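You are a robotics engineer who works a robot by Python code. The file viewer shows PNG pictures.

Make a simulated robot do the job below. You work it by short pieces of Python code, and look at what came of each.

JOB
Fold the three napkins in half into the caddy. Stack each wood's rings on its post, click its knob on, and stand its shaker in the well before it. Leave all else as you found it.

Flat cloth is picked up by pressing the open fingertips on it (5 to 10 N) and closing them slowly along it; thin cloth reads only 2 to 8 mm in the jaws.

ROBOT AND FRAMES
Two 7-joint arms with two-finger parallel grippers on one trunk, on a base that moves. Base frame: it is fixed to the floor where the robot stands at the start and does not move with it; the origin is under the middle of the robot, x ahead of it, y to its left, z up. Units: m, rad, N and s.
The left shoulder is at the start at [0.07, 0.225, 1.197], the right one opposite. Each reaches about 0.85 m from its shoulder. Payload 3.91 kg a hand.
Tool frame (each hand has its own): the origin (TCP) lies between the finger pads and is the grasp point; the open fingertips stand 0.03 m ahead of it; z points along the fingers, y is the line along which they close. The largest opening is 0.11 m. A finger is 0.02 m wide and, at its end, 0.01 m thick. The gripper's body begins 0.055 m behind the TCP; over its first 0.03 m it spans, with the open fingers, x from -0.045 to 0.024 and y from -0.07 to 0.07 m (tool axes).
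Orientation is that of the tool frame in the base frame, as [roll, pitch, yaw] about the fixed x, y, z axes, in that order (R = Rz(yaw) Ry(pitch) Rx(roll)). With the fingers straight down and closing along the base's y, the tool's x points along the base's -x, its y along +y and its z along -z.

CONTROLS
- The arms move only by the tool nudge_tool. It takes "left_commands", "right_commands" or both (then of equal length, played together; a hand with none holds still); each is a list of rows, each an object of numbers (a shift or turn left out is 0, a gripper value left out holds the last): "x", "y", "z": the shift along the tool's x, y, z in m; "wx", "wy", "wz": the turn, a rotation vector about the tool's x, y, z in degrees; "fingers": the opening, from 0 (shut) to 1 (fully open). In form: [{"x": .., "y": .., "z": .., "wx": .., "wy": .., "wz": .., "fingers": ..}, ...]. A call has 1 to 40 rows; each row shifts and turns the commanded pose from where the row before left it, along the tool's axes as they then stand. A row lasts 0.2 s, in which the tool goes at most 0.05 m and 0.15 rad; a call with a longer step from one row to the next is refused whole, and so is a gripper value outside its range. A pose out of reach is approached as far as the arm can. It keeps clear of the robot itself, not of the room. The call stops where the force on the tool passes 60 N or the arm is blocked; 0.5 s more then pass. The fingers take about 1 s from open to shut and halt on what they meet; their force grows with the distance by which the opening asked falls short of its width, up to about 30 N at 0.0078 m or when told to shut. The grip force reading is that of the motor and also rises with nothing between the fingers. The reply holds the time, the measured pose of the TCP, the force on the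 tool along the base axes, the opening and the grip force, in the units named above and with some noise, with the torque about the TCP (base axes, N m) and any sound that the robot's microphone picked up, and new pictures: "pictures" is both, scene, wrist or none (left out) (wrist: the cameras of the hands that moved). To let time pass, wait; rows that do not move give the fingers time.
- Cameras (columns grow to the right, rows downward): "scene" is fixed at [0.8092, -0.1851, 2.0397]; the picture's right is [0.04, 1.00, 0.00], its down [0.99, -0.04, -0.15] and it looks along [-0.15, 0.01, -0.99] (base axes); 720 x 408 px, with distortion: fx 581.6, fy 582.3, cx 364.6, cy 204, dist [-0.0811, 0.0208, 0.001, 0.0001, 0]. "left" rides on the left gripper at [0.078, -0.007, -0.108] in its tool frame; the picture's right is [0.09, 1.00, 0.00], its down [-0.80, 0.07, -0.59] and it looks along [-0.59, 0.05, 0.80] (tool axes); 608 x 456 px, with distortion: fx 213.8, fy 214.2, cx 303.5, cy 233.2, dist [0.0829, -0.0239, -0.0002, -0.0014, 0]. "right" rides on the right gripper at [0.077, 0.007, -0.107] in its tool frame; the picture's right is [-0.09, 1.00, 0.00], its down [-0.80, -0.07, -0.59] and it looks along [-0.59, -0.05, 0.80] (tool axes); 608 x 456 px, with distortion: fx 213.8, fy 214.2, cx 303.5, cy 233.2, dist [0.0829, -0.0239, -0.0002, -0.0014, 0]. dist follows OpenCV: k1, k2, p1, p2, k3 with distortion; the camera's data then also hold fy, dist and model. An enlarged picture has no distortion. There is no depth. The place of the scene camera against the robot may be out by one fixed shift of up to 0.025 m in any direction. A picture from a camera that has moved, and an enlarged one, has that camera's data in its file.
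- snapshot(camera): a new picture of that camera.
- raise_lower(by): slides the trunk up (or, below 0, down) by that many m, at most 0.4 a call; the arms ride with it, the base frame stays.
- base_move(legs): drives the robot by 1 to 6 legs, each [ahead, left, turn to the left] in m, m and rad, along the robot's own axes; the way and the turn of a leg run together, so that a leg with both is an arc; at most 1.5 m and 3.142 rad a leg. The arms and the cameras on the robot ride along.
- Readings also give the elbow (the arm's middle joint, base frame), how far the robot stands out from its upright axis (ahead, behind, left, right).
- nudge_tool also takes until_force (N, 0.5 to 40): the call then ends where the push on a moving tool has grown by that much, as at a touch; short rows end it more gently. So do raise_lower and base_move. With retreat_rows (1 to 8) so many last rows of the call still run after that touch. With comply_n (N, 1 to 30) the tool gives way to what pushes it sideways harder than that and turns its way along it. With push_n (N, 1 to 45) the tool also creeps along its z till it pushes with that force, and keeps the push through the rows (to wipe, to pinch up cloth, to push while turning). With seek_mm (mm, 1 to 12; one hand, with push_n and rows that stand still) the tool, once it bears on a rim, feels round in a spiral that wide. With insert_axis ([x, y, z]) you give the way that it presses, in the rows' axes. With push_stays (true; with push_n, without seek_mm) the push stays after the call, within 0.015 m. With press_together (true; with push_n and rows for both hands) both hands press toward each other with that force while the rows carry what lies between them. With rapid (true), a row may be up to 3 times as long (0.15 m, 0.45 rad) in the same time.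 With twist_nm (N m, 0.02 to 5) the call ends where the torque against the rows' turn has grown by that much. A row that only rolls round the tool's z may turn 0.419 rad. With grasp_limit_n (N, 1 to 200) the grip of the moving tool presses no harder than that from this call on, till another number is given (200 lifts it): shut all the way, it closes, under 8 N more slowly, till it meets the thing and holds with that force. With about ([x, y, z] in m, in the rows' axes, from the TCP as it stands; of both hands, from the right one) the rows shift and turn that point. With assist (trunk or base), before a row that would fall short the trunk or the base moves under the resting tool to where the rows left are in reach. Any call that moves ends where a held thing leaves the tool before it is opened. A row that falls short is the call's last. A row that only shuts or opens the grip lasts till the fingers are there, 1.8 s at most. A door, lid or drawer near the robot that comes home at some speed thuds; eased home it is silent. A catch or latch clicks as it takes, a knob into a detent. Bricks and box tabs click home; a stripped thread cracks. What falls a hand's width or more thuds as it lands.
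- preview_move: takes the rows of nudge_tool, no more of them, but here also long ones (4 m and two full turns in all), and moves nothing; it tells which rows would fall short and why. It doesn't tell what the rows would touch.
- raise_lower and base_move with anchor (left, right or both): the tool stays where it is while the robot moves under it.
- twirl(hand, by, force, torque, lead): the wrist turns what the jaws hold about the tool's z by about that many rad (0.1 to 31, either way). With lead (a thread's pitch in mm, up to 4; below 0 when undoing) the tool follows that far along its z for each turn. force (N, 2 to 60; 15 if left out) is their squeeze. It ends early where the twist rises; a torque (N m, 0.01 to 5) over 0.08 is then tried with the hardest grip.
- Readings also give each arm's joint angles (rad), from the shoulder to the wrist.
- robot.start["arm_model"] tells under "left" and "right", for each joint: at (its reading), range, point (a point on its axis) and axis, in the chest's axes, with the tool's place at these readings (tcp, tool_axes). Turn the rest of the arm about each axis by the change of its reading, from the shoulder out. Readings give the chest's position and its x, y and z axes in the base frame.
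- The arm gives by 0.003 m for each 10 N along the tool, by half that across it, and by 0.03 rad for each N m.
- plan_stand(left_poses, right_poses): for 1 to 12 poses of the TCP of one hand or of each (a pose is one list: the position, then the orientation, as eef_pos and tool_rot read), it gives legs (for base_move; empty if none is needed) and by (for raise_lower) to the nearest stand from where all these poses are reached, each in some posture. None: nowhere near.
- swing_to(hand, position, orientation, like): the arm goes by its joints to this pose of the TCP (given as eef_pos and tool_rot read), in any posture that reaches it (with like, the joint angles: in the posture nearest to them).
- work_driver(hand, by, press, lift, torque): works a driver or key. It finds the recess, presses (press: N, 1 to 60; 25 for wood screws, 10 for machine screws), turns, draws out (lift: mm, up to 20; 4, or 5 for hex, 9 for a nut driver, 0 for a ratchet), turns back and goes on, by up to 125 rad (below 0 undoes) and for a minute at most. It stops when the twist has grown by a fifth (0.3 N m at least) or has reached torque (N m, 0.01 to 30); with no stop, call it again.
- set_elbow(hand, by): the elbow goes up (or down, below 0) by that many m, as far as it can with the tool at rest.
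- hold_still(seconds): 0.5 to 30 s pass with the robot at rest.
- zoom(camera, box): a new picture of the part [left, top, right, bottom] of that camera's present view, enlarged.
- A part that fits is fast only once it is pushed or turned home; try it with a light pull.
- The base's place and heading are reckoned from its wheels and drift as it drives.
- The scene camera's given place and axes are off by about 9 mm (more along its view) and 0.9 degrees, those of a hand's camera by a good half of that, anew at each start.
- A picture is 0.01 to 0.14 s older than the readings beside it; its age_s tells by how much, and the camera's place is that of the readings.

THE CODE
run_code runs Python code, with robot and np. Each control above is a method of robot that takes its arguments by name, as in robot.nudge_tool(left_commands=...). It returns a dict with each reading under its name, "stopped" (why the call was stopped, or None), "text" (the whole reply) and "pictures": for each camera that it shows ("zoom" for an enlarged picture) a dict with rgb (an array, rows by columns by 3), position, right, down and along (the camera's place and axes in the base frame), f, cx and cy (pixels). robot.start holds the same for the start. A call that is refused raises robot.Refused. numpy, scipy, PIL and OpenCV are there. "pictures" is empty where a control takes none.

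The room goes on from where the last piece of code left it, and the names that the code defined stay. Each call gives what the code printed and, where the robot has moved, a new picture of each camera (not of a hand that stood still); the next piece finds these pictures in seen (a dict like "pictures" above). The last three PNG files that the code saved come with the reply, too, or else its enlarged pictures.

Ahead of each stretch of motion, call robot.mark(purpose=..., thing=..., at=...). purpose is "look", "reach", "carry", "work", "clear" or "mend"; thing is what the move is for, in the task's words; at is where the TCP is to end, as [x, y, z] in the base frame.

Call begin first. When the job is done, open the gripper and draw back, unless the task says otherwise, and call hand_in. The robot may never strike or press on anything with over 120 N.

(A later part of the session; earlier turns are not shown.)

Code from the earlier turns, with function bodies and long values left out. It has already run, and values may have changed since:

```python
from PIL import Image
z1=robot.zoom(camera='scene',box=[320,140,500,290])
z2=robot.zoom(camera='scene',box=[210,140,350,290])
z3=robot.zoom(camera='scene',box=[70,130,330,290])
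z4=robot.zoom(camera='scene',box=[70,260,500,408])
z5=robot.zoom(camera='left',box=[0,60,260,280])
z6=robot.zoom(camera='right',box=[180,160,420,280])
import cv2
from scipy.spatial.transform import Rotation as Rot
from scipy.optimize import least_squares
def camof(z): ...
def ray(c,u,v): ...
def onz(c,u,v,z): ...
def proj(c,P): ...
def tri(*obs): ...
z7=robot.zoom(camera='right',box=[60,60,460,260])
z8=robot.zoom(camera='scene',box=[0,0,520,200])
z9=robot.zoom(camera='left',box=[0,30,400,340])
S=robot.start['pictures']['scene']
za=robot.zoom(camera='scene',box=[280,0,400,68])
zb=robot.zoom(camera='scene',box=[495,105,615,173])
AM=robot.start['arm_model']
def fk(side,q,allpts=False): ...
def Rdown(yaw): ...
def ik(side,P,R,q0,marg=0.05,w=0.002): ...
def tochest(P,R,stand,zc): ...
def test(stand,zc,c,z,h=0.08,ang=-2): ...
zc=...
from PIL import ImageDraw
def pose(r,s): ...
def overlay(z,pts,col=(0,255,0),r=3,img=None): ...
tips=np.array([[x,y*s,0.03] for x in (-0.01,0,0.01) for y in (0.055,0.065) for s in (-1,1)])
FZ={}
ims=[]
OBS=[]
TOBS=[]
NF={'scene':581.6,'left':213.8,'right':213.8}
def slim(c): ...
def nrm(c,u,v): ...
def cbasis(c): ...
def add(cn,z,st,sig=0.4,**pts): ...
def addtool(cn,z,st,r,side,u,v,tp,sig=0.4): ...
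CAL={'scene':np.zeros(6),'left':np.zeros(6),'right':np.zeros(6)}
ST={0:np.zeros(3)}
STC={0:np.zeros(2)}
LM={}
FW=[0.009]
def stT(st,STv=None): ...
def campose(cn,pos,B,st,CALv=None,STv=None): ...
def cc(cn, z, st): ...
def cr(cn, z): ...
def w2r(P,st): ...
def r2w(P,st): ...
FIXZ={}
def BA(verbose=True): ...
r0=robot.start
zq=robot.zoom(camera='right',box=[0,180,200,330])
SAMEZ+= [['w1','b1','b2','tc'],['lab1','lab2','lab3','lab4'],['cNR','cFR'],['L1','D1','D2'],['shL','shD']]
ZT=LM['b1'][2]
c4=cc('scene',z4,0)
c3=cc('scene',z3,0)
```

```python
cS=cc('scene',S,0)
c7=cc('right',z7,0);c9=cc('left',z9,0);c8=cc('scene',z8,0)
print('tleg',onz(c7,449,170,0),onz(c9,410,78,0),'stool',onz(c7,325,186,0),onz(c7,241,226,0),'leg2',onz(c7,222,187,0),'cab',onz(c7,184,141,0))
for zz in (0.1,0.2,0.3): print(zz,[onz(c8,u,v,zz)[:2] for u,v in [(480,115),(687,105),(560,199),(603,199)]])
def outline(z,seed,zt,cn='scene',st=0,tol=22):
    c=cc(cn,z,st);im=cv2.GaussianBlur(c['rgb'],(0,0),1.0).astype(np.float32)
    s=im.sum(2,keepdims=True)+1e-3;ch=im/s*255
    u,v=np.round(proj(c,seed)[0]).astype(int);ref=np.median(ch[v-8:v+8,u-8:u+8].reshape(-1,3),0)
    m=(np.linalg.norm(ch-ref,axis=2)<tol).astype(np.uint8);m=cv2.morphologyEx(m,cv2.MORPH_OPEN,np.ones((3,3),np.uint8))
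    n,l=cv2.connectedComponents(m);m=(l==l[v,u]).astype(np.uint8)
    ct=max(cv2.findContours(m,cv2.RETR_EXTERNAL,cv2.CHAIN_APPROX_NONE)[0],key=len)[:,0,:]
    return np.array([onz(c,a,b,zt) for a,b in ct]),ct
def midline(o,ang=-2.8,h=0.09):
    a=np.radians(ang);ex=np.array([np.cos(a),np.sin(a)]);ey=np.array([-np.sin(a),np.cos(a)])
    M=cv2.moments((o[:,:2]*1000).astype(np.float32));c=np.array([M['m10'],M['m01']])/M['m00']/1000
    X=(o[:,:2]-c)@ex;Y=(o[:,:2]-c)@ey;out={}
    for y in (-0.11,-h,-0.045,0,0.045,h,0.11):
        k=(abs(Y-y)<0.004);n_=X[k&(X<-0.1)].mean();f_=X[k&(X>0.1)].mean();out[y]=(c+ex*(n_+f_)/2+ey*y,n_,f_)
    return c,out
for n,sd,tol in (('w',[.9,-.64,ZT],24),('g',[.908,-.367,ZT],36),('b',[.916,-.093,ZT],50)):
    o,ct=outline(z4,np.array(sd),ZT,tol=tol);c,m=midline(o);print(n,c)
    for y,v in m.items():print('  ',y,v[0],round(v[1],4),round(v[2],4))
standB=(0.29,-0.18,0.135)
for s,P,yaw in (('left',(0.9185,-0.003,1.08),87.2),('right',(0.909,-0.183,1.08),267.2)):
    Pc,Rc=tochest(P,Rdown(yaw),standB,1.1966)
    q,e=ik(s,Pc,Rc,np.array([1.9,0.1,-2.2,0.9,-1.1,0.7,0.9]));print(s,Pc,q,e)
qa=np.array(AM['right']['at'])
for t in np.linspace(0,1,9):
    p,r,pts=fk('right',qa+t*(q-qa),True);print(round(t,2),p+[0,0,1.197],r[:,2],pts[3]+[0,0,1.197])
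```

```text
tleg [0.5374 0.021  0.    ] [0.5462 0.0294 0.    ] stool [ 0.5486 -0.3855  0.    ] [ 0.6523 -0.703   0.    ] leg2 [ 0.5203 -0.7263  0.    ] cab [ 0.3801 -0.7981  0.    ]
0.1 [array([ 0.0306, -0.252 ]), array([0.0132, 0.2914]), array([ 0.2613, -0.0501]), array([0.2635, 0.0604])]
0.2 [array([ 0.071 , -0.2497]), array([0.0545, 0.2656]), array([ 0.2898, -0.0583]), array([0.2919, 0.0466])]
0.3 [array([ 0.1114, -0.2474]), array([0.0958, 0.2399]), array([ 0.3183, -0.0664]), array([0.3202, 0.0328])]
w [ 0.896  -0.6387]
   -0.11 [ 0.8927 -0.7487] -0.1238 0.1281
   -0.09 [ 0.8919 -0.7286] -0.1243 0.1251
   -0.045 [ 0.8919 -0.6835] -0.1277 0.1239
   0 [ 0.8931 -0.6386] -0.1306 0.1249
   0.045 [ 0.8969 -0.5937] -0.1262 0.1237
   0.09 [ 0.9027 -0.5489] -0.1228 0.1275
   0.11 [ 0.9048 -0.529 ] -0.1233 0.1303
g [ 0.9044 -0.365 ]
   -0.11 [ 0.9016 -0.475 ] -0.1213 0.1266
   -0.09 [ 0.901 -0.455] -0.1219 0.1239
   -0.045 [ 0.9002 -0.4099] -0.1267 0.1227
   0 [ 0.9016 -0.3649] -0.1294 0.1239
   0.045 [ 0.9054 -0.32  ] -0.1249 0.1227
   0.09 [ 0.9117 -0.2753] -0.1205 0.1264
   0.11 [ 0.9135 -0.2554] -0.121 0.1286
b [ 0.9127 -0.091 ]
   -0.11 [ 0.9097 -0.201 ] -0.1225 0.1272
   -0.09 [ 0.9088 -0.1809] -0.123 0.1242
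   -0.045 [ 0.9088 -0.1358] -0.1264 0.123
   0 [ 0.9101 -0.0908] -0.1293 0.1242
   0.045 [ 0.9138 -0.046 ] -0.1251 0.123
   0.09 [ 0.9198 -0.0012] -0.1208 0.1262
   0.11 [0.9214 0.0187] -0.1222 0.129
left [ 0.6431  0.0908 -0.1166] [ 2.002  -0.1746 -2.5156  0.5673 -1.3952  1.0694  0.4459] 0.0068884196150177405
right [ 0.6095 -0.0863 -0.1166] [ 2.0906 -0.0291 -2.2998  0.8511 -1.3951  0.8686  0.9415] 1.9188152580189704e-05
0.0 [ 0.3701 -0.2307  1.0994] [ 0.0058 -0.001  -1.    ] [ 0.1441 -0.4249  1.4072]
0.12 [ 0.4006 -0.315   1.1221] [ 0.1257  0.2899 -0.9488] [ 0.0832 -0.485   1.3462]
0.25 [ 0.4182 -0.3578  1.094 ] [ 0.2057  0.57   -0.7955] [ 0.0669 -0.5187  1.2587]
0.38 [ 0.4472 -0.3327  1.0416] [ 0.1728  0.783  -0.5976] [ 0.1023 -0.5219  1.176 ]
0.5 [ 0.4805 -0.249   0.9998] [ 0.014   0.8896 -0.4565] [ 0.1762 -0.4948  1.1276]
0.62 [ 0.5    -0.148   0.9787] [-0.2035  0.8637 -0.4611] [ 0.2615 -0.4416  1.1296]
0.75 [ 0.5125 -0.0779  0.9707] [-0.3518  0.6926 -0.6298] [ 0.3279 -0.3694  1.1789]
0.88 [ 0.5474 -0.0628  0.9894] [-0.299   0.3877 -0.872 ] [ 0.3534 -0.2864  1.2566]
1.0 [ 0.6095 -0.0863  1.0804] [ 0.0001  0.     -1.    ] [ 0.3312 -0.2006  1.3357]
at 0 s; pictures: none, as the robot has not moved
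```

```python
PIN={'b':((0.9198,-0.0012),(0.9088,-0.1809)),'g':((0.9117,-0.2753),(0.901,-0.455)),'w':((0.9027,-0.5489),(0.8919,-0.7286)),'c':((0.528,-0.517),(0.522,-0.697))}
def dist(st,n):
    o=[]
    for (x,y),sg in zip(PIN[n],(1,-1)):
        Pc,_=tochest([x,y,1.033],np.eye(3),st,1.033);o.append(np.linalg.norm(Pc[:2]-[0.0653,0.225*sg]))
    return np.array(o)
obst={'tleg':((0.54,0.024),0.018),'stool':((0.549,-0.386),0.016),'cab':((0.36,-0.80),0),'leg2':((0.52,-0.726),0.018)}
for n,xy in (('b',(0.30,-0.18)),('b',(0.31,-0.18)),('g',(0.275,-0.505)),('g',(0.285,-0.515)),('w',(0.275,-0.505)),('w',(0.285,-0.515))):
    hs=np.linspace(-.5,.5,201);d=[dist((*xy,h),n).max() for h in hs];h=hs[np.argmin(d)]
    print(n,xy,round(h,3),dist((*xy,h),n),dist((*xy,h),'c'),{k:round(np.linalg.norm(np.array(xy)-p)-r-0.26,3) for k,(p,r) in obst.items()})
for zc_ in (1.12,1.15,1.197):
  for n,st,z in (('b',(0.305,-0.18,0.085),0.843),('b',(0.305,-0.18,0.085),0.97),('g',(0.28,-0.51,0.15),0.843),('g',(0.28,-0.51,0.15),0.97),('c',(0.28,-0.51,-0.16),0.87)):
    out=[]
    for s,P,yaw in (('left',PIN[n][0],87.2),('right',PIN[n][1],267.2)):
        Pc,Rc=tochest([*P,z],Rdown(yaw),st,zc_);q,e=ik(s,Pc,Rc,np.array([1.9,0.1,-2.2,0.9,-1.1,0.7,0.9]));out.append((q.round(2).tolist(),round(e,4)))
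    print(zc_,n,z,out)
```

```text
b (0.3, -0.18) 0.07 [0.5691 0.5682] [0.5927 0.3277] {'tleg': np.float64(0.037), 'stool': np.float64(0.047), 'cab': np.float64(0.363), 'leg2': np.float64(0.311)}
b (0.31, -0.18) 0.07 [0.5592 0.559 ] [0.5898 0.3236] {'tleg': np.float64(0.029), 'stool': np.float64(0.04), 'cab': np.float64(0.362), 'leg2': np.float64(0.307)}
g (0.275, -0.505) 0.115 [0.5942 0.5945] [0.3218 0.1547] {'tleg': np.float64(0.314), 'stool': np.float64(0.023), 'cab': np.float64(0.047), 'leg2': np.float64(0.052)}
g (0.285, -0.515) 0.13 [0.5877 0.5866] [0.3104 0.1433] {'tleg': np.float64(0.318), 'stool': np.float64(0.018), 'cab': np.float64(0.035), 'leg2': np.float64(0.038)}
w (0.275, -0.505) -0.155 [0.5839 0.5837] [0.2695 0.2176] {'tleg': np.float64(0.314), 'stool': np.float64(0.023), 'cab': np.float64(0.047), 'leg2': np.float64(0.052)}
w (0.285, -0.515) -0.15 [0.5717 0.5728] [0.2566 0.2089] {'tleg': np.float64(0.318), 'stool': np.float64(0.018), 'cab': np.float64(0.035), 'leg2': np.float64(0.038)}
1.12 b 0.843 [([1.84, 0.09, -2.34, 0.94, -1.09, 0.64, 0.77], np.float64(0.0)), ([1.81, 0.01, -2.2, 0.97, -1.17, 0.55, 1.13], np.float64(0.0))]
1.12 b 0.97 [([2.07, 0.04, -2.4, 0.91, -1.24, 0.88, 0.67], np.float64(0.0)), ([2.04, -0.03, -2.21, 0.92, -1.35, 0.76, 1.02], np.float64(0.0))]
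1.12 g 0.843 [([1.78, -0.03, -2.52, 0.7, -1.02, 0.84, 0.67], np.float64(0.0)), ([1.76, -0.12, -2.27, 0.74, -1.19, 0.66, 1.12], np.float64(0.0))]
1.12 g 0.97 [([1.92, -0.1, -2.52, 0.51, -1.39, 1.01, 0.35], np.float64(0.0042)), ([2.0, -0.19, -2.39, 0.71, -1.31, 0.95, 1.04], np.float64(0.0))]
1.12 c 0.87 [([2.02, 0.25, -1.84, 2.4, -1.15, 0.19, 2.24], np.float64(0.0001)), ([1.82, 0.77, -1.79, 2.46, -1.42, 0.12, 1.57], np.float64(0.0209))]
1.15 b 0.843 [([1.78, 0.08, -2.35, 0.92, -1.05, 0.61, 0.78], np.float64(0.0)), ([1.75, -0.0, -2.21, 0.94, -1.13, 0.52, 1.13], np.float64(0.0))]
1.15 b 0.97 [([2.02, 0.06, -2.36, 0.94, -1.21, 0.8, 0.7], np.float64(0.0)), ([1.99, -0.01, -2.19, 0.96, -1.3, 0.7, 1.06], np.float64(0.0))]
1.15 g 0.843 [([1.71, -0.03, -2.51, 0.66, -0.99, 0.81, 0.67], np.float64(0.0)), ([1.7, -0.13, -2.29, 0.71, -1.15, 0.63, 1.13], np.float64(0.0))]
1.15 g 0.97 [([1.89, -0.08, -2.52, 0.58, -1.28, 0.98, 0.45], np.float64(0.0003)), ([1.94, -0.15, -2.32, 0.73, -1.3, 0.84, 1.06], np.float64(0.0))]
1.15 c 0.87 [([1.95, 0.22, -1.91, 2.37, -1.13, 0.08, 2.22], np.float64(0.0001)), ([1.7, 0.78, -1.8, 2.46, -1.42, -0.02, 1.55], np.float64(0.0125))]
1.197 b 0.843 [([1.67, 0.06, -2.37, 0.84, -0.99, 0.58, 0.79], np.float64(0.0)), ([1.65, -0.03, -2.24, 0.87, -1.07, 0.48, 1.13], np.float64(0.0))]
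1.197 b 0.97 [([1.93, 0.09, -2.34, 0.96, -1.15, 0.71, 0.74], np.float64(0.0)), ([1.91, 0.01, -2.19, 0.98, -1.23, 0.62, 1.11], np.float64(0.0))]
1.197 g 0.843 [([1.57, -0.07, -2.52, 0.51, -0.98, 0.79, 0.64], np.float64(0.0001)), ([1.59, -0.17, -2.34, 0.62, -1.08, 0.62, 1.14], np.float64(0.0))]
1.197 g 0.97 [([1.87, -0.03, -2.52, 0.7, -1.1, 0.9, 0.61], np.float64(0.0001)), ([1.86, -0.13, -2.27, 0.75, -1.25, 0.73, 1.1], np.float64(0.0))]
1.197 c 0.87 [([1.83, 0.17, -2.03, 2.31, -1.09, -0.07, 2.17], np.float64(0.0001)), ([1.99, 0.6, -2.31, 2.46, -1.0, -0.13, 1.58], np.float64(0.0))]
at 0 s; pictures: none, as the robot has not moved
```

```python
from scipy.spatial.transform import Slerp
last=robot.start
def upd(r):
    global last
    last=r;return r
def show(r,sides=('left','right')):
    print('t',r['time'],'stopped',r['stopped'],'base',r['robot x, y, heading'],'chest',r['chest position'])
    for s in sides: print(' ',s,r[s+'_eef_pos'],r[s+'_tool_rot'],'F',r[s+'_wrist_force'],'open',r[s+'_opening'],'grip',r[s+'_gripper_force'],'q',r[s+'_joint angles'])
def torows(P0,R0,poses):
    rows=[]
    for P,R,f in poses:
        d=R0.T@(P-P0);w=np.degrees(Rot.from_matrix(R0.T@R).as_rotvec())
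        row=dict(x=float(d[0]),y=float(d[1]),z=float(d[2]),wx=float(w[0]),wy=float(w[1]),wz=float(w[2]))
        if f is not None: row['fingers']=float(np.clip(f,0,1))
        rows.append(row);P0,R0=P,R
    return rows
def curve(pts,rad=0.04,m=12):
    pts=[np.array(p,float) for p in pts];out=[pts[0]]
    for i in range(1,len(pts)-1):
        a,b,c=pts[i-1:i+2];la,lc=np.linalg.norm(a-b),np.linalg.norm(c-b)
        r=rad[i-1] if hasattr(rad,'__len__') else rad
        p=b+(a-b)/la*min(r,la*(0.5 if i>1 else 0.9));q=b+(c-b)/lc*min(r,lc*(0.5 if i<len(pts)-2 else 0.9))
        for t in np.linspace(0,1,m): out.append((1-t)**2*p+2*t*(1-t)*b+t*t*q)
    out.append(pts[-1]);out=np.array(out);s=np.r_[0,np.cumsum(np.linalg.norm(np.diff(out,axis=0),axis=1)+1e-9)]
    return out,s
def ease(n):
    v=np.ones(n);k=min(2,n//3)
    for i in range(k): v[i]=v[-1-i]=(i+1)/(k+1)
    return np.cumsum(v)/v.sum()
def plan(side,pts,R1=None,f=None,step=0.04,n=None,rad=0.04,rwin=(0,1),fwin=(0,1),start=None):
    P0,R0=start or pose(last,side);R1=R0 if R1 is None else R1
    C,s=curve([P0]+list(pts),rad);rv=Rot.from_matrix(R0.T@R1).as_rotvec();ang=np.linalg.norm(rv)
    if n is None:
        n=1
        while True:
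            dm=np.diff(np.r_[0,ease(n)]).max()
            if dm*s[-1]<=step and dm*ang/(rwin[1]-rwin[0])<=0.145: break
            n+=1
    f0=last[side+'_opening']/0.11;poses=[]
    for t in ease(n):
        P=np.array([np.interp(t*s[-1],s,C[:,k]) for k in range(3)])
        a=np.clip((t-rwin[0])/(rwin[1]-rwin[0]),0,1)
        ff=None if (f is None or t<fwin[0]) else f/0.11
        poses.append((P,R0@Rot.from_rotvec(rv*a).as_matrix(),ff))
    return torows(P0,R0,poses)
def go(side,pts,R1=None,f=None,prev=False,kw={},**k):
    rows=plan(side,pts,R1,f,**k)
    if prev: print(robot.preview_move(**{side+'_commands':rows})['text']);return
    r=upd(robot.nudge_tool(**{side+'_commands':rows},**kw));show(r,(side,));return r
def go2(lp,rp,RL=None,RR=None,f=None,prev=False,kw={},**k):
    n=k.pop('n',None) or max(len(plan('left',lp,RL,f,**k)),len(plan('right',rp,RR,f,**k)))
    a=dict(left_commands=plan('left',lp,RL,f,n=n,**k),right_commands=plan('right',rp,RR,f,n=n,**k))
    if prev: print(robot.preview_move(**a)['text']);return
    r=upd(robot.nudge_tool(**a,**kw));show(r);return r
standB=(0.305,-0.18,0.07)
def rel(P,R,st):  # pose for the present base (at origin) that becomes (P,R) after driving to st
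    Rz=Rot.from_euler('z',st[2]).as_matrix();return Rz.T@(np.array(P)-[st[0],st[1],0]),Rz.T@R
PL,RL=rel([0.905,0.0,1.02],Rdown(86.5),standB);PR,RR=rel([0.894,-0.18,1.02],Rdown(266.5),standB)
print(PL,PR)
qR,e=ik('right',PR-[0.0035,0,1.1966],RR,np.array([1.9,0.1,-2.2,0.9,-1.1,0.7,0.9]));print(qR,e)
go('left',[PL],RL,0.042,prev=True)
robot.mark(purpose='reach',thing='blue napkin',at=PR.tolist())
try:
    r=upd(robot.swing_to(hand='right',position=PR.tolist(),orientation=Rot.from_matrix(RR).as_euler('xyz').tolist(),like=qR.tolist()));print(r['text'])
except robot.Refused as ex: print('refused',ex)
```

```text
[0.6111 0.1376 1.02  ] [ 0.5876 -0.0412  1.02  ]
[ 2.0074  0.0086 -2.152   1.033  -1.3055  0.6677  1.1144] 9.033912424922045e-06
every row is in reach
time: 5.7
left_eef_pos: [0.5558, 0.138, 1.0328]
left_tool_rot: [3.142, -0.003, 3.142]
left_wrist_force: [-1.2, -1.7, -0.1]
left_torque: [0.22, -0.23, 0.04]
left_opening: 0.11
left_gripper_force: 0.1
left_joint angles: [2.182, 0.335, -2.213, 1.445, -1.232, 0.616, 2.599]
left_elbow: [0.313, 0.309, 1.352]
right_eef_pos: [0.5871, -0.0414, 1.02]
right_tool_rot: [3.142, 0.004, -1.702]
right_wrist_force: [0.8, 0.5, -0.1]
right_torque: [0.13, 0.16, 0.05]
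right_opening: 0.11
right_gripper_force: 0.0
right_joint angles: [1.998, 0.049, -2.075, 1.07, -1.353, 0.599, 1.112]
right_elbow: [0.347, -0.222, 1.312]
trunk travel left (down, up): [-0.692, 0.248]
robot x, y, heading: [0.0013, 0.0013, 0.002]
stands out: [0.66, 0.26, 0.39, 0.3]
chest position: [0.006, 0.0005, 1.1965]
chest axes: [[1.0, 0.0, -0.005], [0.0, 1.0, -0.0004], [0.005, 0.0004, 1.0]]
at 6 s; pictures: scene, right
```

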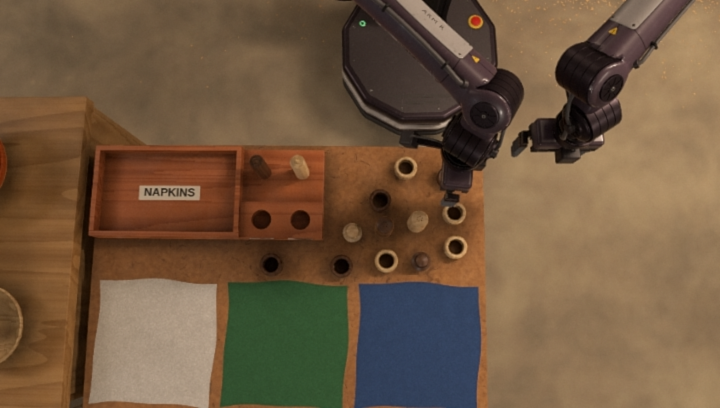

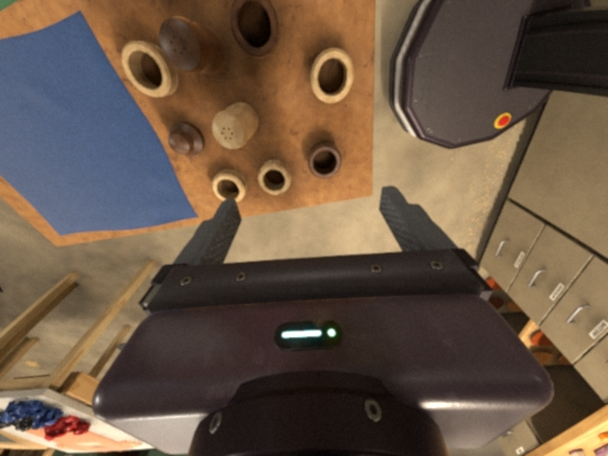

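```python
r1=last
ya=robot.zoom(camera='right',box=[100,0,390,218])
yb=robot.zoom(camera='right',box=[0,0,260,260])
robot.mark(purpose='reach',thing='blue napkin',at=PL.tolist())
r2=go('left',[PL],RL,0.042)
yc=robot.zoom(camera='left',box=[220,20,560,275])
```

```text
t 9.4 stopped None base [0.0013, 0.0013, 0.002] chest [0.0063, 0.0004, 1.1967]
  left [0.6101, 0.1369, 1.0202] [3.14, 0.002, 1.442] F [-0.8, -1.6, -0.2] open 0.0423 grip 0.0 q [2.114, 0.173, -2.349, 1.164, -1.15, 0.744, 0.812]
at 9 s; pictures: scene, left, 022_zoom.png, 023_zoom.png, 025_zoom.png
```

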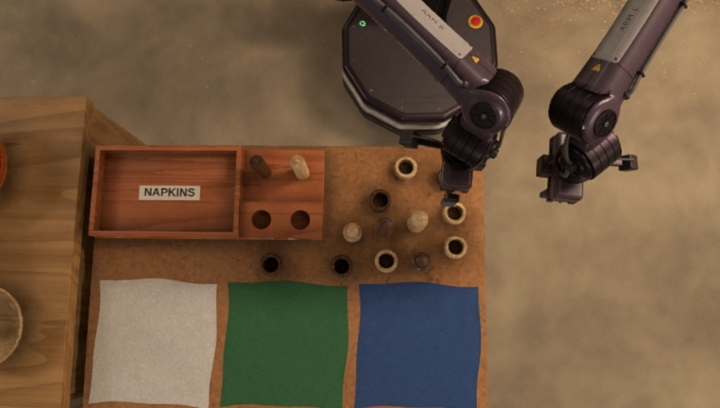

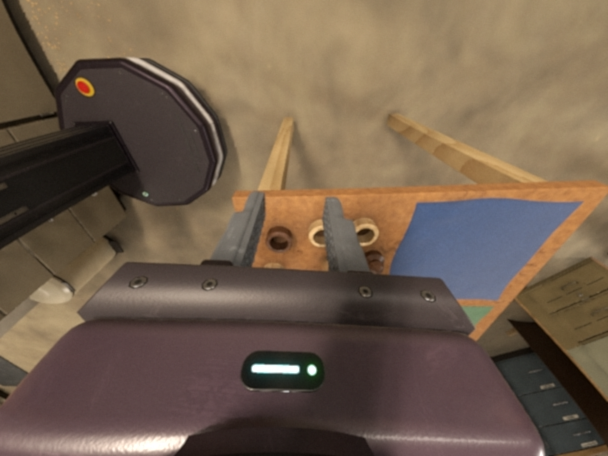

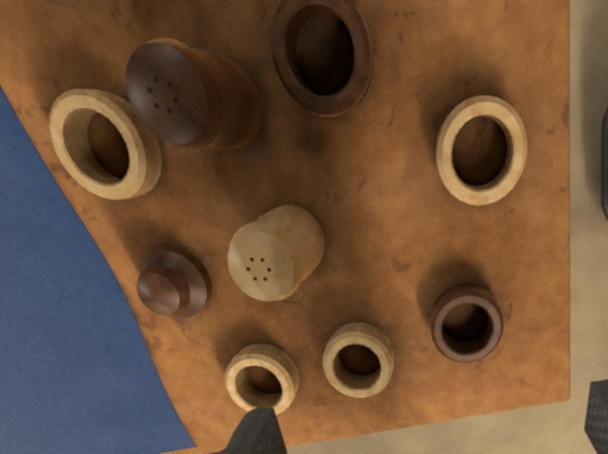

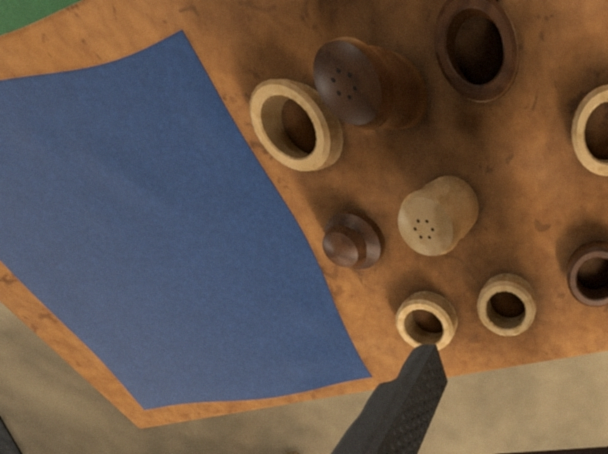

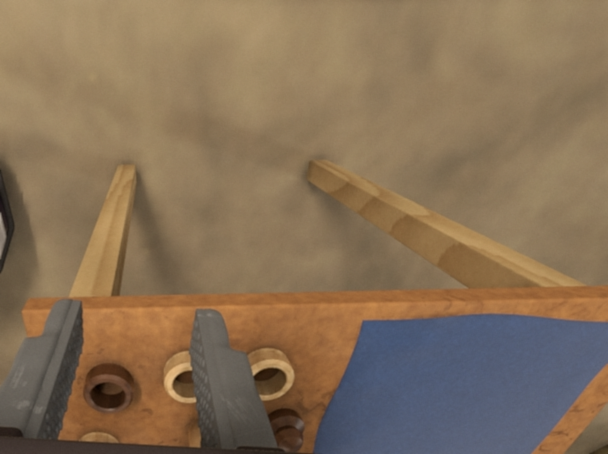

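```python
add('right',yb,0,b1=(182,31),b2=(373,377),b3=(144,409))
add('scene',z4,0,b3=(681,396),b4=(478,390))
add('right',ya,0,tc=(570,399),shD=(160,93),shL=(259,269))
add('right',ya,0,0.7,L1=(481,150),D1=(467,330),L2=(357,366),L3=(256,384))
add('scene',z1,0,0.7,L2=(481,199),L3=(485,291))
add('left',yc,0,b2=(363,321))
add('left',yc,0,0.7,D1=(106,394))
SAMEZ[0]+=['b3','b4'];SAMEZ[3]+=['L2','L3']
BA()
def leg(frm,to):
    th=to[2]-frm[2];d=Rot.from_euler('z',-frm[2]).as_matrix()[:2,:2]@(np.array(to[:2])-frm[:2])
    if abs(th)<1e-6: return [float(d[0]),float(d[1]),0.0]
    V=np.array([[np.sin(th),-(1-np.cos(th))],[1-np.cos(th),np.sin(th)]])/th
    a=np.linalg.solve(V,d);return [float(a[0]),float(a[1]),float(th)]
robot.mark(purpose='reach',thing='blue napkin',at=[0.9,-0.09,1.02])
r=upd(robot.base_move(legs=[leg(np.array(last['robot x, y, heading']),standB)]));print(r['text'])
```

```text
rms 0.6434837002585007 fw 0.009407354951954138
  big ('left', 0, 'tc') [-3.5  0.8]
scene [-0.0239  0.0071  0.0068  0.0068  0.0042 -0.0172]
left [ 0.008   0.0001  0.0019  0.0008 -0.0063  0.0044]
right [-0.0033  0.0022 -0.0114 -0.0025 -0.0006  0.0039]
{0: array([0., 0., 0.])}
D1 [ 0.5657 -0.0188  0.84  ]
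D2 [ 0.6111 -0.1649  0.84  ]
L1 [ 0.5433 -0.1093  0.8399]
L2 [ 0.642  -0.0102  0.84  ]
L3 [ 0.7131 -0.0122  0.84  ]
b1 [ 0.7836 -0.2123  0.8166]
b2 [0.7945 0.0355 0.8166]
b3 [1.0459 0.0203 0.8164]
b4 [ 1.0325 -0.2276  0.8165]
cFR [ 0.6746 -0.7637  0.8641]
cNR [ 0.4872 -0.7566  0.8644]
cbN [ 0.5005 -0.2784  0.8298]
lab1 [ 0.5691 -0.6693  0.8391]
lab2 [ 0.5736 -0.5403  0.8392]
lab3 [ 0.6032 -0.5411  0.8392]
lab4 [ 0.599  -0.6698  0.8393]
shD [ 0.671  -0.1583  0.8956]
shL [ 0.6606 -0.0888  0.8954]
tc [0.4975 0.0612 0.8159]
w1 [ 0.7652 -0.7554  0.8166]
time: 12.6
left_eef_pos: [0.9072, 0.0023, 1.0194]
left_tool_rot: [3.14, 0.002, 1.506]
left_wrist_force: [-1.6, -0.9, 1.5]
left_torque: [-0.02, -0.15, 0.01]
left_opening: 0.0423
left_gripper_force: 0.1
left_joint angles: [2.112, 0.171, -2.351, 1.162, -1.15, 0.744, 0.81]
left_elbow: [0.621, 0.109, 1.338]
right_eef_pos: [0.8961, -0.1766, 1.0189]
right_tool_rot: [3.14, 0.004, -1.637]
right_wrist_force: [0.6, 0.5, 0.4]
right_torque: [0.01, 0.0, 0.12]
right_opening: 0.11
right_gripper_force: 0.0
right_joint angles: [1.997, 0.045, -2.077, 1.066, -1.353, 0.6, 1.112]
right_elbow: [0.668, -0.372, 1.312]
trunk travel left (down, up): [-0.692, 0.248]
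robot x, y, heading: [0.3067, -0.1753, 0.071]
stands out: [0.67, 0.26, 0.34, 0.3]
chest position: [0.3138, -0.1736, 1.1967]
chest axes: [[0.9978, 0.0659, -0.006], [-0.0659, 0.9978, -0.0001], [0.006, 0.0005, 1.0]]
at 13 s; pictures: scene, right, left
```

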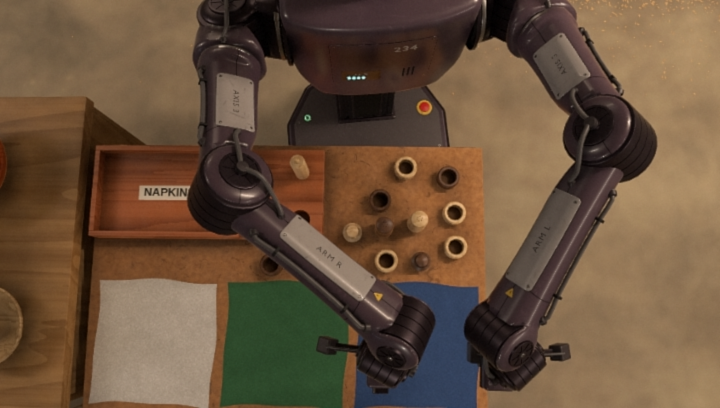

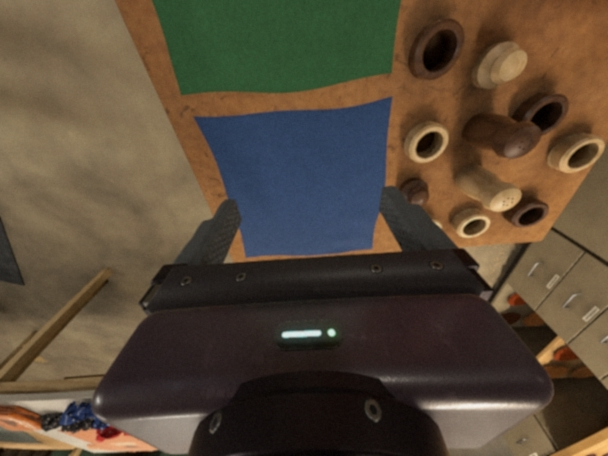

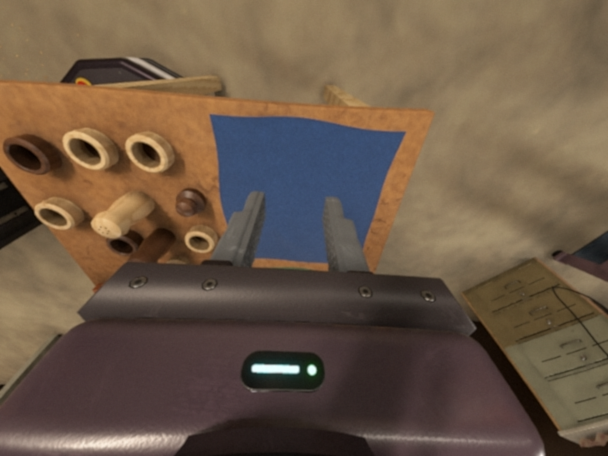

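```python
r3=last
xa=robot.zoom(camera='right',box=[160,60,440,270])
xb=robot.zoom(camera='right',box=[380,10,608,250])
xc=robot.zoom(camera='left',box=[190,80,440,270])
xd=robot.zoom(camera='left',box=[0,100,230,270])
def grid(zs,fn,cols=2):
    ims=[np.array(z) if isinstance(z,Image.Image) else camof(z)['rgb'] for z in zs]
    while len(ims)%cols: ims.append(np.zeros_like(ims[0]))
    Image.fromarray(np.vstack([np.hstack(ims[i:i+cols]) for i in range(0,len(ims),cols)])).save(fn)
grid([xa,xb],'a.png');grid([xc,xd],'b.png')
```

```text
at 13 s; pictures: a.png, b.png
```

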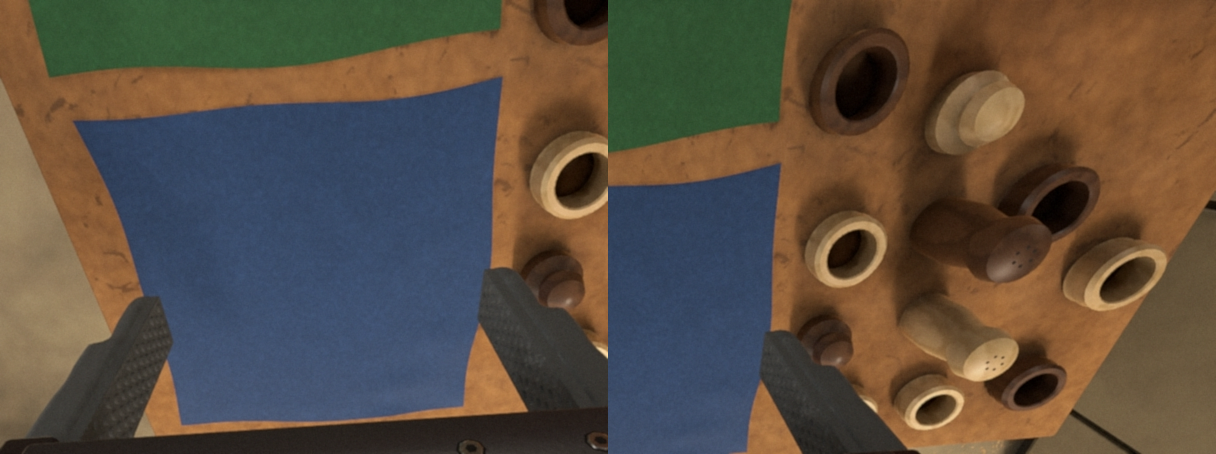

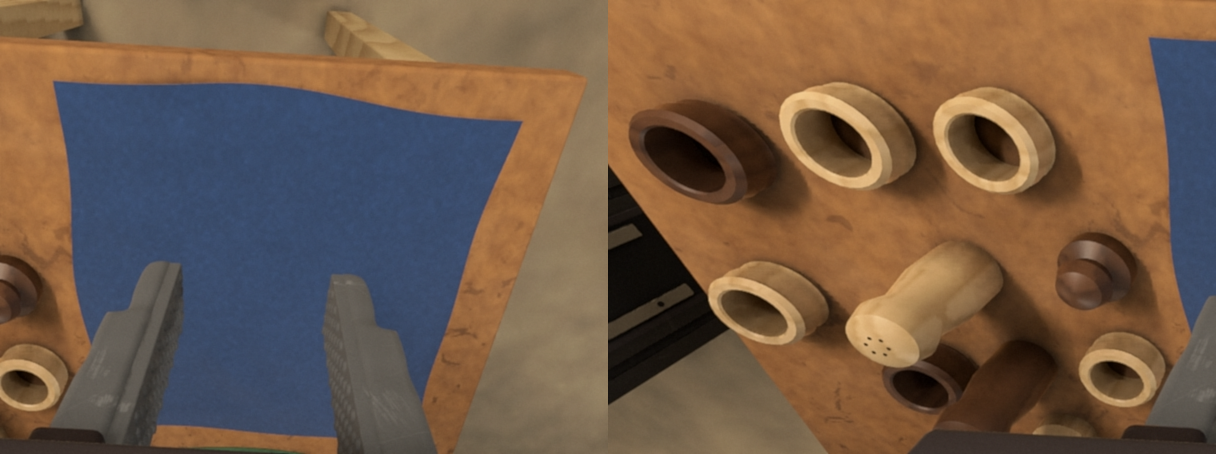

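```python
ST[1]=np.zeros(3);STC[1]=np.array(last['robot x, y, heading'][:2])
add('right',xa,1,b4=(74,121),b1=(502,76),b2=(463,405),b3=(182,424),g3=(50,77),g2=(500,31))
add('right',xb,1,shD=(407,262),shL=(388,362),tc=(447,436))
add('right',xb,1,0.7,L4=(242,251),L2=(328,407),D1=(428,388),L1=(520,279),D3=(259,81))
add('left',xc,1,b2=(53,81),b3=(522,122))
add('left',xd,1,shL=(270,346))
add('left',xd,1,0.7,D1=(76,158),L2=(225,142),L3=(374,147),L1=(145,310),L4=(509,377))
add('scene',z4,0,g2=(468,188),g3=(459,394))
add('scene',z1,0,0.7,L4=(294,330),D3=(172,344))
addtool('left',xc,1,r3,'left',182,263,[1,-.0211,.03]);addtool('left',xc,1,r3,'left',331,275,[1,.0211,.03])
OBS[:]=[o for o in OBS if not(o[0]=='left' and o[5]=='tc')]
SAMEZ[0]+=['g2','g3'];SAMEZ[3]+=['L4','D3']
BA();ZT=LM['b1'][2]
o,ct=outline(z4,np.array([.916,-.093,ZT]),ZT,tol=50);c,m=midline(o)
# corners from segmentation vs landmarks
print(c,[ (y,w2r([*v[0],ZT],1)) for y,v in m.items()])
o2,ct=outline(xa,np.array([.916,-.093,ZT]),ZT,'right',1,tol=30);c,m2=midline(o2);print(c,[ (y,w2r([*v[0],ZT],1),v[1:]) for y,v in m2.items()])
```

```text
rms 0.8548209067021109 fw 0.009295728976699377
  big ('right', 1, 'shD') [ 4.1 -4.3]
  big ('tool', 12) [-2.1 -3. ]
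scene [-0.016   0.0054  0.0094  0.0056 -0.0022 -0.0198]
left [ 0.0079 -0.0009  0.0016 -0.0038 -0.0067  0.0062]
right [-0.0032  0.0021 -0.0115 -0.003  -0.0007  0.0005]
{0: array([0., 0., 0.]), 1: array([-0.0019, -0.001 ,  0.0081])}
D1 [ 0.5654 -0.0193  0.8409]
D2 [ 0.6108 -0.1645  0.8407]
D3 [ 0.7462 -0.2468  0.8408]
L1 [ 0.5429 -0.1088  0.8408]
L2 [ 0.6412 -0.0108  0.8409]
L3 [ 0.7117 -0.0117  0.8409]
L4 [ 0.7379 -0.1548  0.8406]
b1 [ 0.7827 -0.2114  0.8192]
b2 [0.7935 0.0348 0.8192]
b3 [1.0432 0.0204 0.8192]
b4 [ 1.0316 -0.2258  0.8194]
cFR [ 0.676  -0.7632  0.8654]
cNR [ 0.4887 -0.7566  0.8656]
cbN [ 0.5008 -0.2786  0.8298]
g2 [ 0.7862 -0.2337  0.8194]
g3 [ 1.0355 -0.2489  0.8193]
lab1 [ 0.5703 -0.6692  0.84  ]
lab2 [ 0.5745 -0.54    0.8401]
lab3 [ 0.6041 -0.5407  0.8402]
lab4 [ 0.6002 -0.6696  0.8402]
shD [ 0.6723 -0.1574  0.8957]
shL [ 0.6604 -0.0893  0.896 ]
tc [0.4987 0.0581 0.8193]
w1 [ 0.7665 -0.754   0.8194]
[ 0.9089 -0.0929] [(-0.11, array([ 0.9078, -0.2068,  0.8192])), (-0.09, array([ 0.9071, -0.1867,  0.8192])), (-0.045, array([ 0.9073, -0.1416,  0.8192])), (0, array([ 0.9089, -0.0966,  0.8192])), (0.045, array([ 0.9129, -0.0518,  0.8192])), (0.09, array([ 0.9192, -0.0071,  0.8192])), (0.11, array([0.9209, 0.0128, 0.8192]))]
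[ 0.9084 -0.093 ] [(-0.11, array([ 0.9085, -0.207 ,  0.8192]), (np.float64(-0.11938688327964565), np.float64(0.12692279465560774))), (-0.09, array([ 0.9077, -0.1869,  0.8192]), (np.float64(-0.11973640848827549), np.float64(0.12355437984864268))), (-0.045, array([ 0.9077, -0.1419,  0.8192]), (np.float64(-0.12318403771995107), np.float64(0.12173585673014448))), (0, array([ 0.9056, -0.0967,  0.8192]), (np.float64(-0.12398733881543503), np.float64(0.11321490705297485))), (0.045, array([ 0.9128, -0.052 ,  0.8192]), (np.float64(-0.12263489592723485), np.float64(0.1212665561367073))), (0.09, array([ 0.9193, -0.0073,  0.8192]), (np.float64(-0.11815593287442608), np.float64(0.12467655489247821))), (0.11, array([0.9213, 0.0126, 0.8192]), (np.float64(-0.11885096475864998), np.float64(0.1270426648719199)))]
at 13 s; pictures: none, as the robot has not moved
```

```python
yw=-3.8
robot.mark(purpose='reach',thing='blue napkin',at=[0.918,-0.007,0.85])
r=go2([[0.918,-0.007,0.93],[0.918,-0.007,0.86]],[[0.906,-0.187,0.93],[0.906,-0.187,0.86]],Rdown(90+yw),Rdown(270+yw),0.042,step=0.03,rwin=(0,0.6),kw=dict(pictures='wrist'))
r4=r
still=[dict(x=0.0)]*7
robot.mark(purpose='work',thing='blue napkin',at=[0.918,-0.007,0.85])
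r=upd(robot.nudge_tool(left_commands=still,right_commands=still,push_n=7));print(r['text'])
```

```text
t 14.8 stopped None base [0.3068, -0.1753, 0.071] chest [0.3134, -0.1735, 1.1982]
  left [0.9173, -0.007, 0.8609] [3.14, 0.003, 1.508] F [-2.0, -1.5, 0.3] open 0.0423 grip 0.1 q [1.688, 0.159, -2.173, 0.946, -1.136, 0.422, 0.719]
  right [0.9061, -0.1864, 0.8602] [-3.138, 0.002, -1.635] F [1.2, 0.5, 0.4] open 0.042 grip 0.1 q [1.703, 0.03, -2.178, 0.99, -1.11, 0.424, 1.154]
time: 16.4
left_eef_pos: [0.9174, -0.0067, 0.8504]
left_tool_rot: [3.14, 0.0, 1.508]
left_wrist_force: [-1.5, -0.1, 7.5]
left_mean force: [-1.69, -1.16, 2.64]
left_torque: [0.12, -0.17, 0.06]
left_opening: 0.0423
left_gripper_force: 0.1
left_joint angles: [1.662, 0.143, -2.183, 0.913, -1.124, 0.424, 0.712]
left_elbow: [0.658, 0.101, 1.214]
right_eef_pos: [0.9056, -0.1865, 0.8508]
right_tool_rot: [-3.138, 0.002, -1.635]
right_wrist_force: [1.7, 0.9, 6.4]
right_mean force: [1.62, 0.77, 2.36]
right_torque: [0.09, 0.33, 0.28]
right_opening: 0.042
right_gripper_force: 0.1
right_joint angles: [1.679, 0.019, -2.187, 0.965, -1.1, 0.422, 1.147]
right_elbow: [0.69, -0.364, 1.22]
left joints allow a turn about the tool's z of: [4.014, -2.618]
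right joints allow a turn about the tool's z of: [2.094, -4.363]
trunk travel left (down, up): [-0.692, 0.248]
robot x, y, heading: [0.3069, -0.1753, 0.071]
stands out: [0.68, 0.26, 0.33, 0.3]
chest position: [0.3118, -0.1735, 1.1985]
chest axes: [[0.9978, 0.0661, -0.0042], [-0.0661, 0.9978, -0.0004], [0.0041, 0.0007, 1.0]]
at 16 s; pictures: scene, right, left
```

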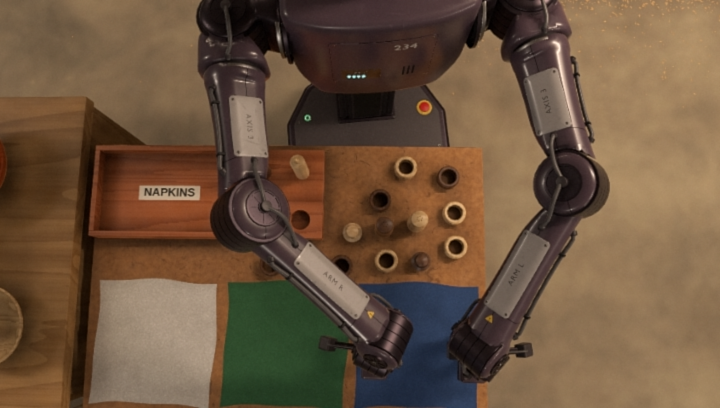

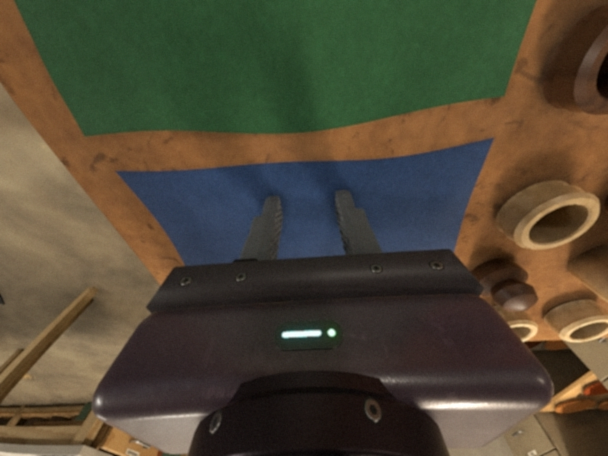

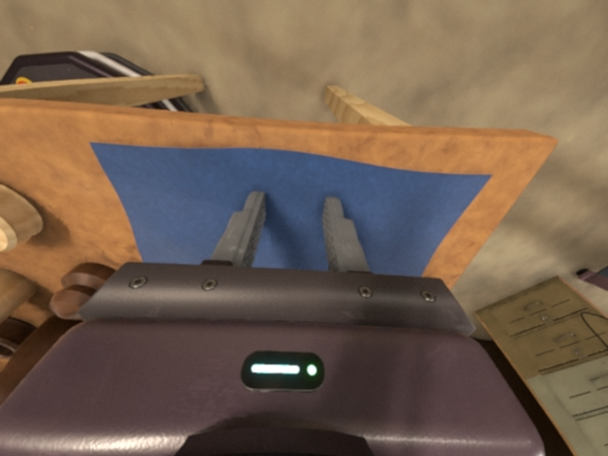

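```python
r5=last;P5={k:v for k,v in seen.items()}
close=[dict(fingers=float(v/0.11)) for v in (0.037,0.032,0.027,0.022,0.017,0.012,0.006,0.0)]+[dict(fingers=0.0)]
r=upd(robot.nudge_tool(left_commands=close,right_commands=close,push_n=7));show(r)
```

```text
t 19.8 stopped stopped in row 5 (left hand): the held thing left the tool; the commanded pose is now the measured one base [0.3069, -0.1753, 0.071] chest [0.3127, -0.1735, 1.1981]
  left [0.9181, -0.0068, 0.8505] [-3.138, -0.002, 1.51] F [-1.0, -0.3, -0.3] open 0.016 grip 0.0 q [1.662, 0.138, -2.183, 0.904, -1.131, 0.428, 0.709]
  right [0.9059, -0.1865, 0.8507] [3.14, -0.003, -1.637] F [0.8, 0.7, 2.9] open 0.0163 grip 0.5 q [1.679, 0.012, -2.189, 0.955, -1.108, 0.429, 1.143]
at 20 s; pictures: scene, right, left
```

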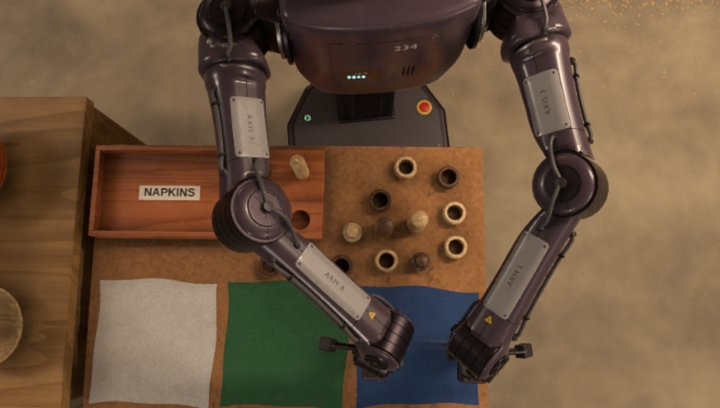

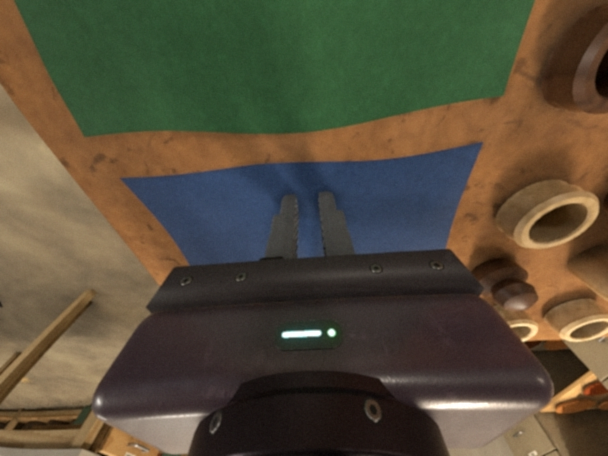

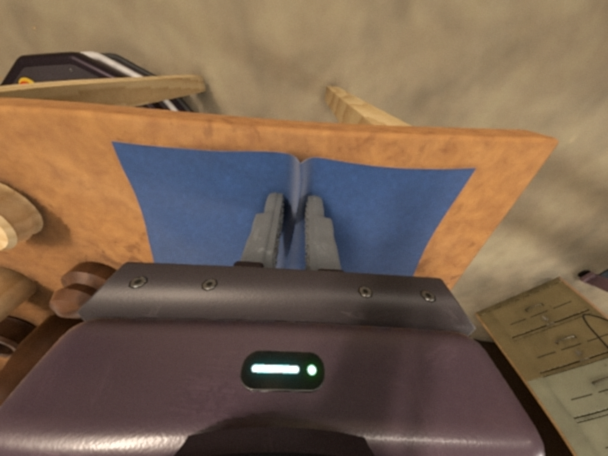

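```python
print(last['text'])
a=robot.zoom(camera='left',box=[220,130,380,270]);b=robot.zoom(camera='right',box=[230,130,390,270]);grid([a,b],'a.png')
robot.zoom(camera='scene',box=[330,270,520,408]);
Image.fromarray(robot.zoom(camera='scene',box=[330,270,520,408])['pictures']['zoom']['rgb']).save('b.png')
```

```text
time: 19.8
left_eef_pos: [0.9181, -0.0068, 0.8505]
left_tool_rot: [-3.138, -0.002, 1.51]
left_wrist_force: [-1.0, -0.3, -0.3]
left_mean force: [-3.22, -1.05, 6.98]
left_torque: [-0.01, -0.08, 0.04]
left_opening: 0.016
left_gripper_force: 0.0
left_joint angles: [1.662, 0.138, -2.183, 0.904, -1.131, 0.428, 0.709]
left_elbow: [0.659, 0.1, 1.214]
right_eef_pos: [0.9059, -0.1865, 0.8507]
right_tool_rot: [3.14, -0.003, -1.637]
right_wrist_force: [0.8, 0.7, 2.9]
right_mean force: [-0.23, 1.14, 6.82]
right_torque: [0.07, 0.18, 0.18]
right_opening: 0.0163
right_gripper_force: 0.5
right_joint angles: [1.679, 0.012, -2.189, 0.955, -1.108, 0.429, 1.143]
right_elbow: [0.69, -0.362, 1.219]
left joints allow a turn about the tool's z of: [4.014, -2.618]
right joints allow a turn about the tool's z of: [2.094, -4.363]
trunk travel left (down, up): [-0.693, 0.247]
robot x, y, heading: [0.3069, -0.1753, 0.071]
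stands out: [0.68, 0.26, 0.33, 0.29]
chest position: [0.3127, -0.1735, 1.1981]
chest axes: [[0.9978, 0.066, -0.005], [-0.066, 0.9978, -0.0004], [0.005, 0.0007, 1.0]]
stopped in row 5 (left hand): the held thing left the tool; the commanded pose is now the measured one
at 20 s; pictures: a.png, b.png
```

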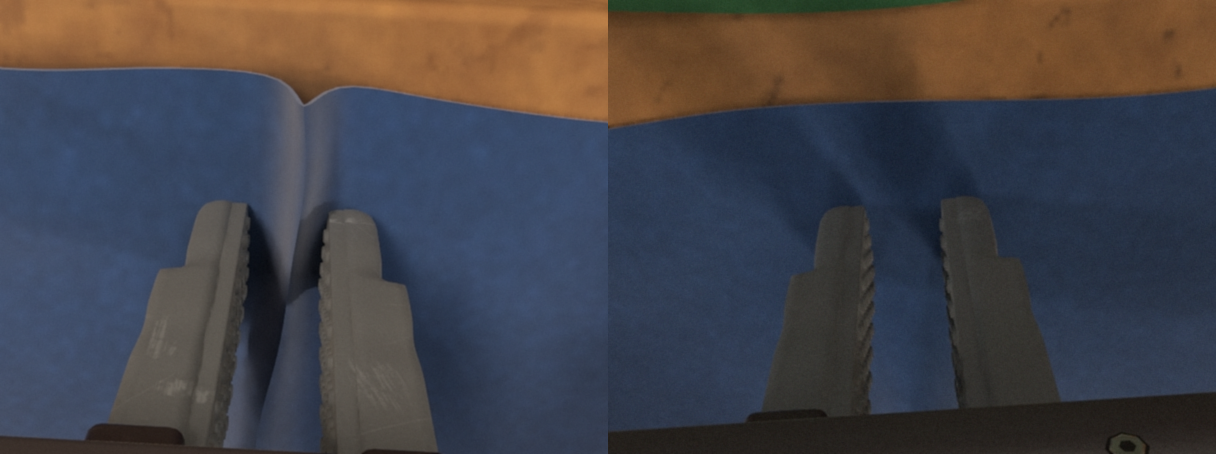

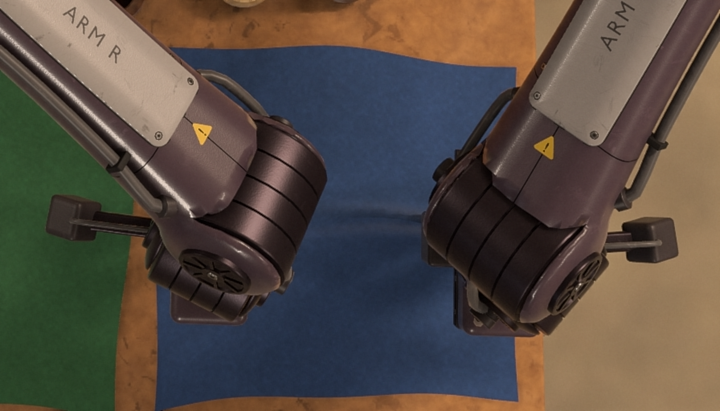

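```python
rows=[dict(x=0.0)]*4+[dict(fingers=0.008/0.11),dict(fingers=0.0),dict(fingers=0.0)]
r=upd(robot.nudge_tool(left_commands=rows,right_commands=rows,push_n=7));show(r)
a=robot.zoom(camera='left',box=[220,130,380,270]);b=robot.zoom(camera='right',box=[230,130,390,270]);grid([a,b],'a.png')
```

```text
t 26.6 stopped None base [0.3068, -0.1753, 0.071] chest [0.3112, -0.1737, 1.1983]
  left [0.918, -0.0072, 0.8503] [3.14, -0.002, 1.511] F [-1.0, 0.1, 6.9] open 0.002 grip 24.6 q [1.656, 0.138, -2.182, 0.901, -1.129, 0.424, 0.709]
  right [0.9063, -0.1862, 0.8506] [-3.14, -0.003, -1.639] F [1.3, 1.0, 7.4] open 0.0 grip 10.0 q [1.674, 0.009, -2.187, 0.944, -1.11, 0.428, 1.14]
at 27 s; pictures: scene, right, left, a.png
```

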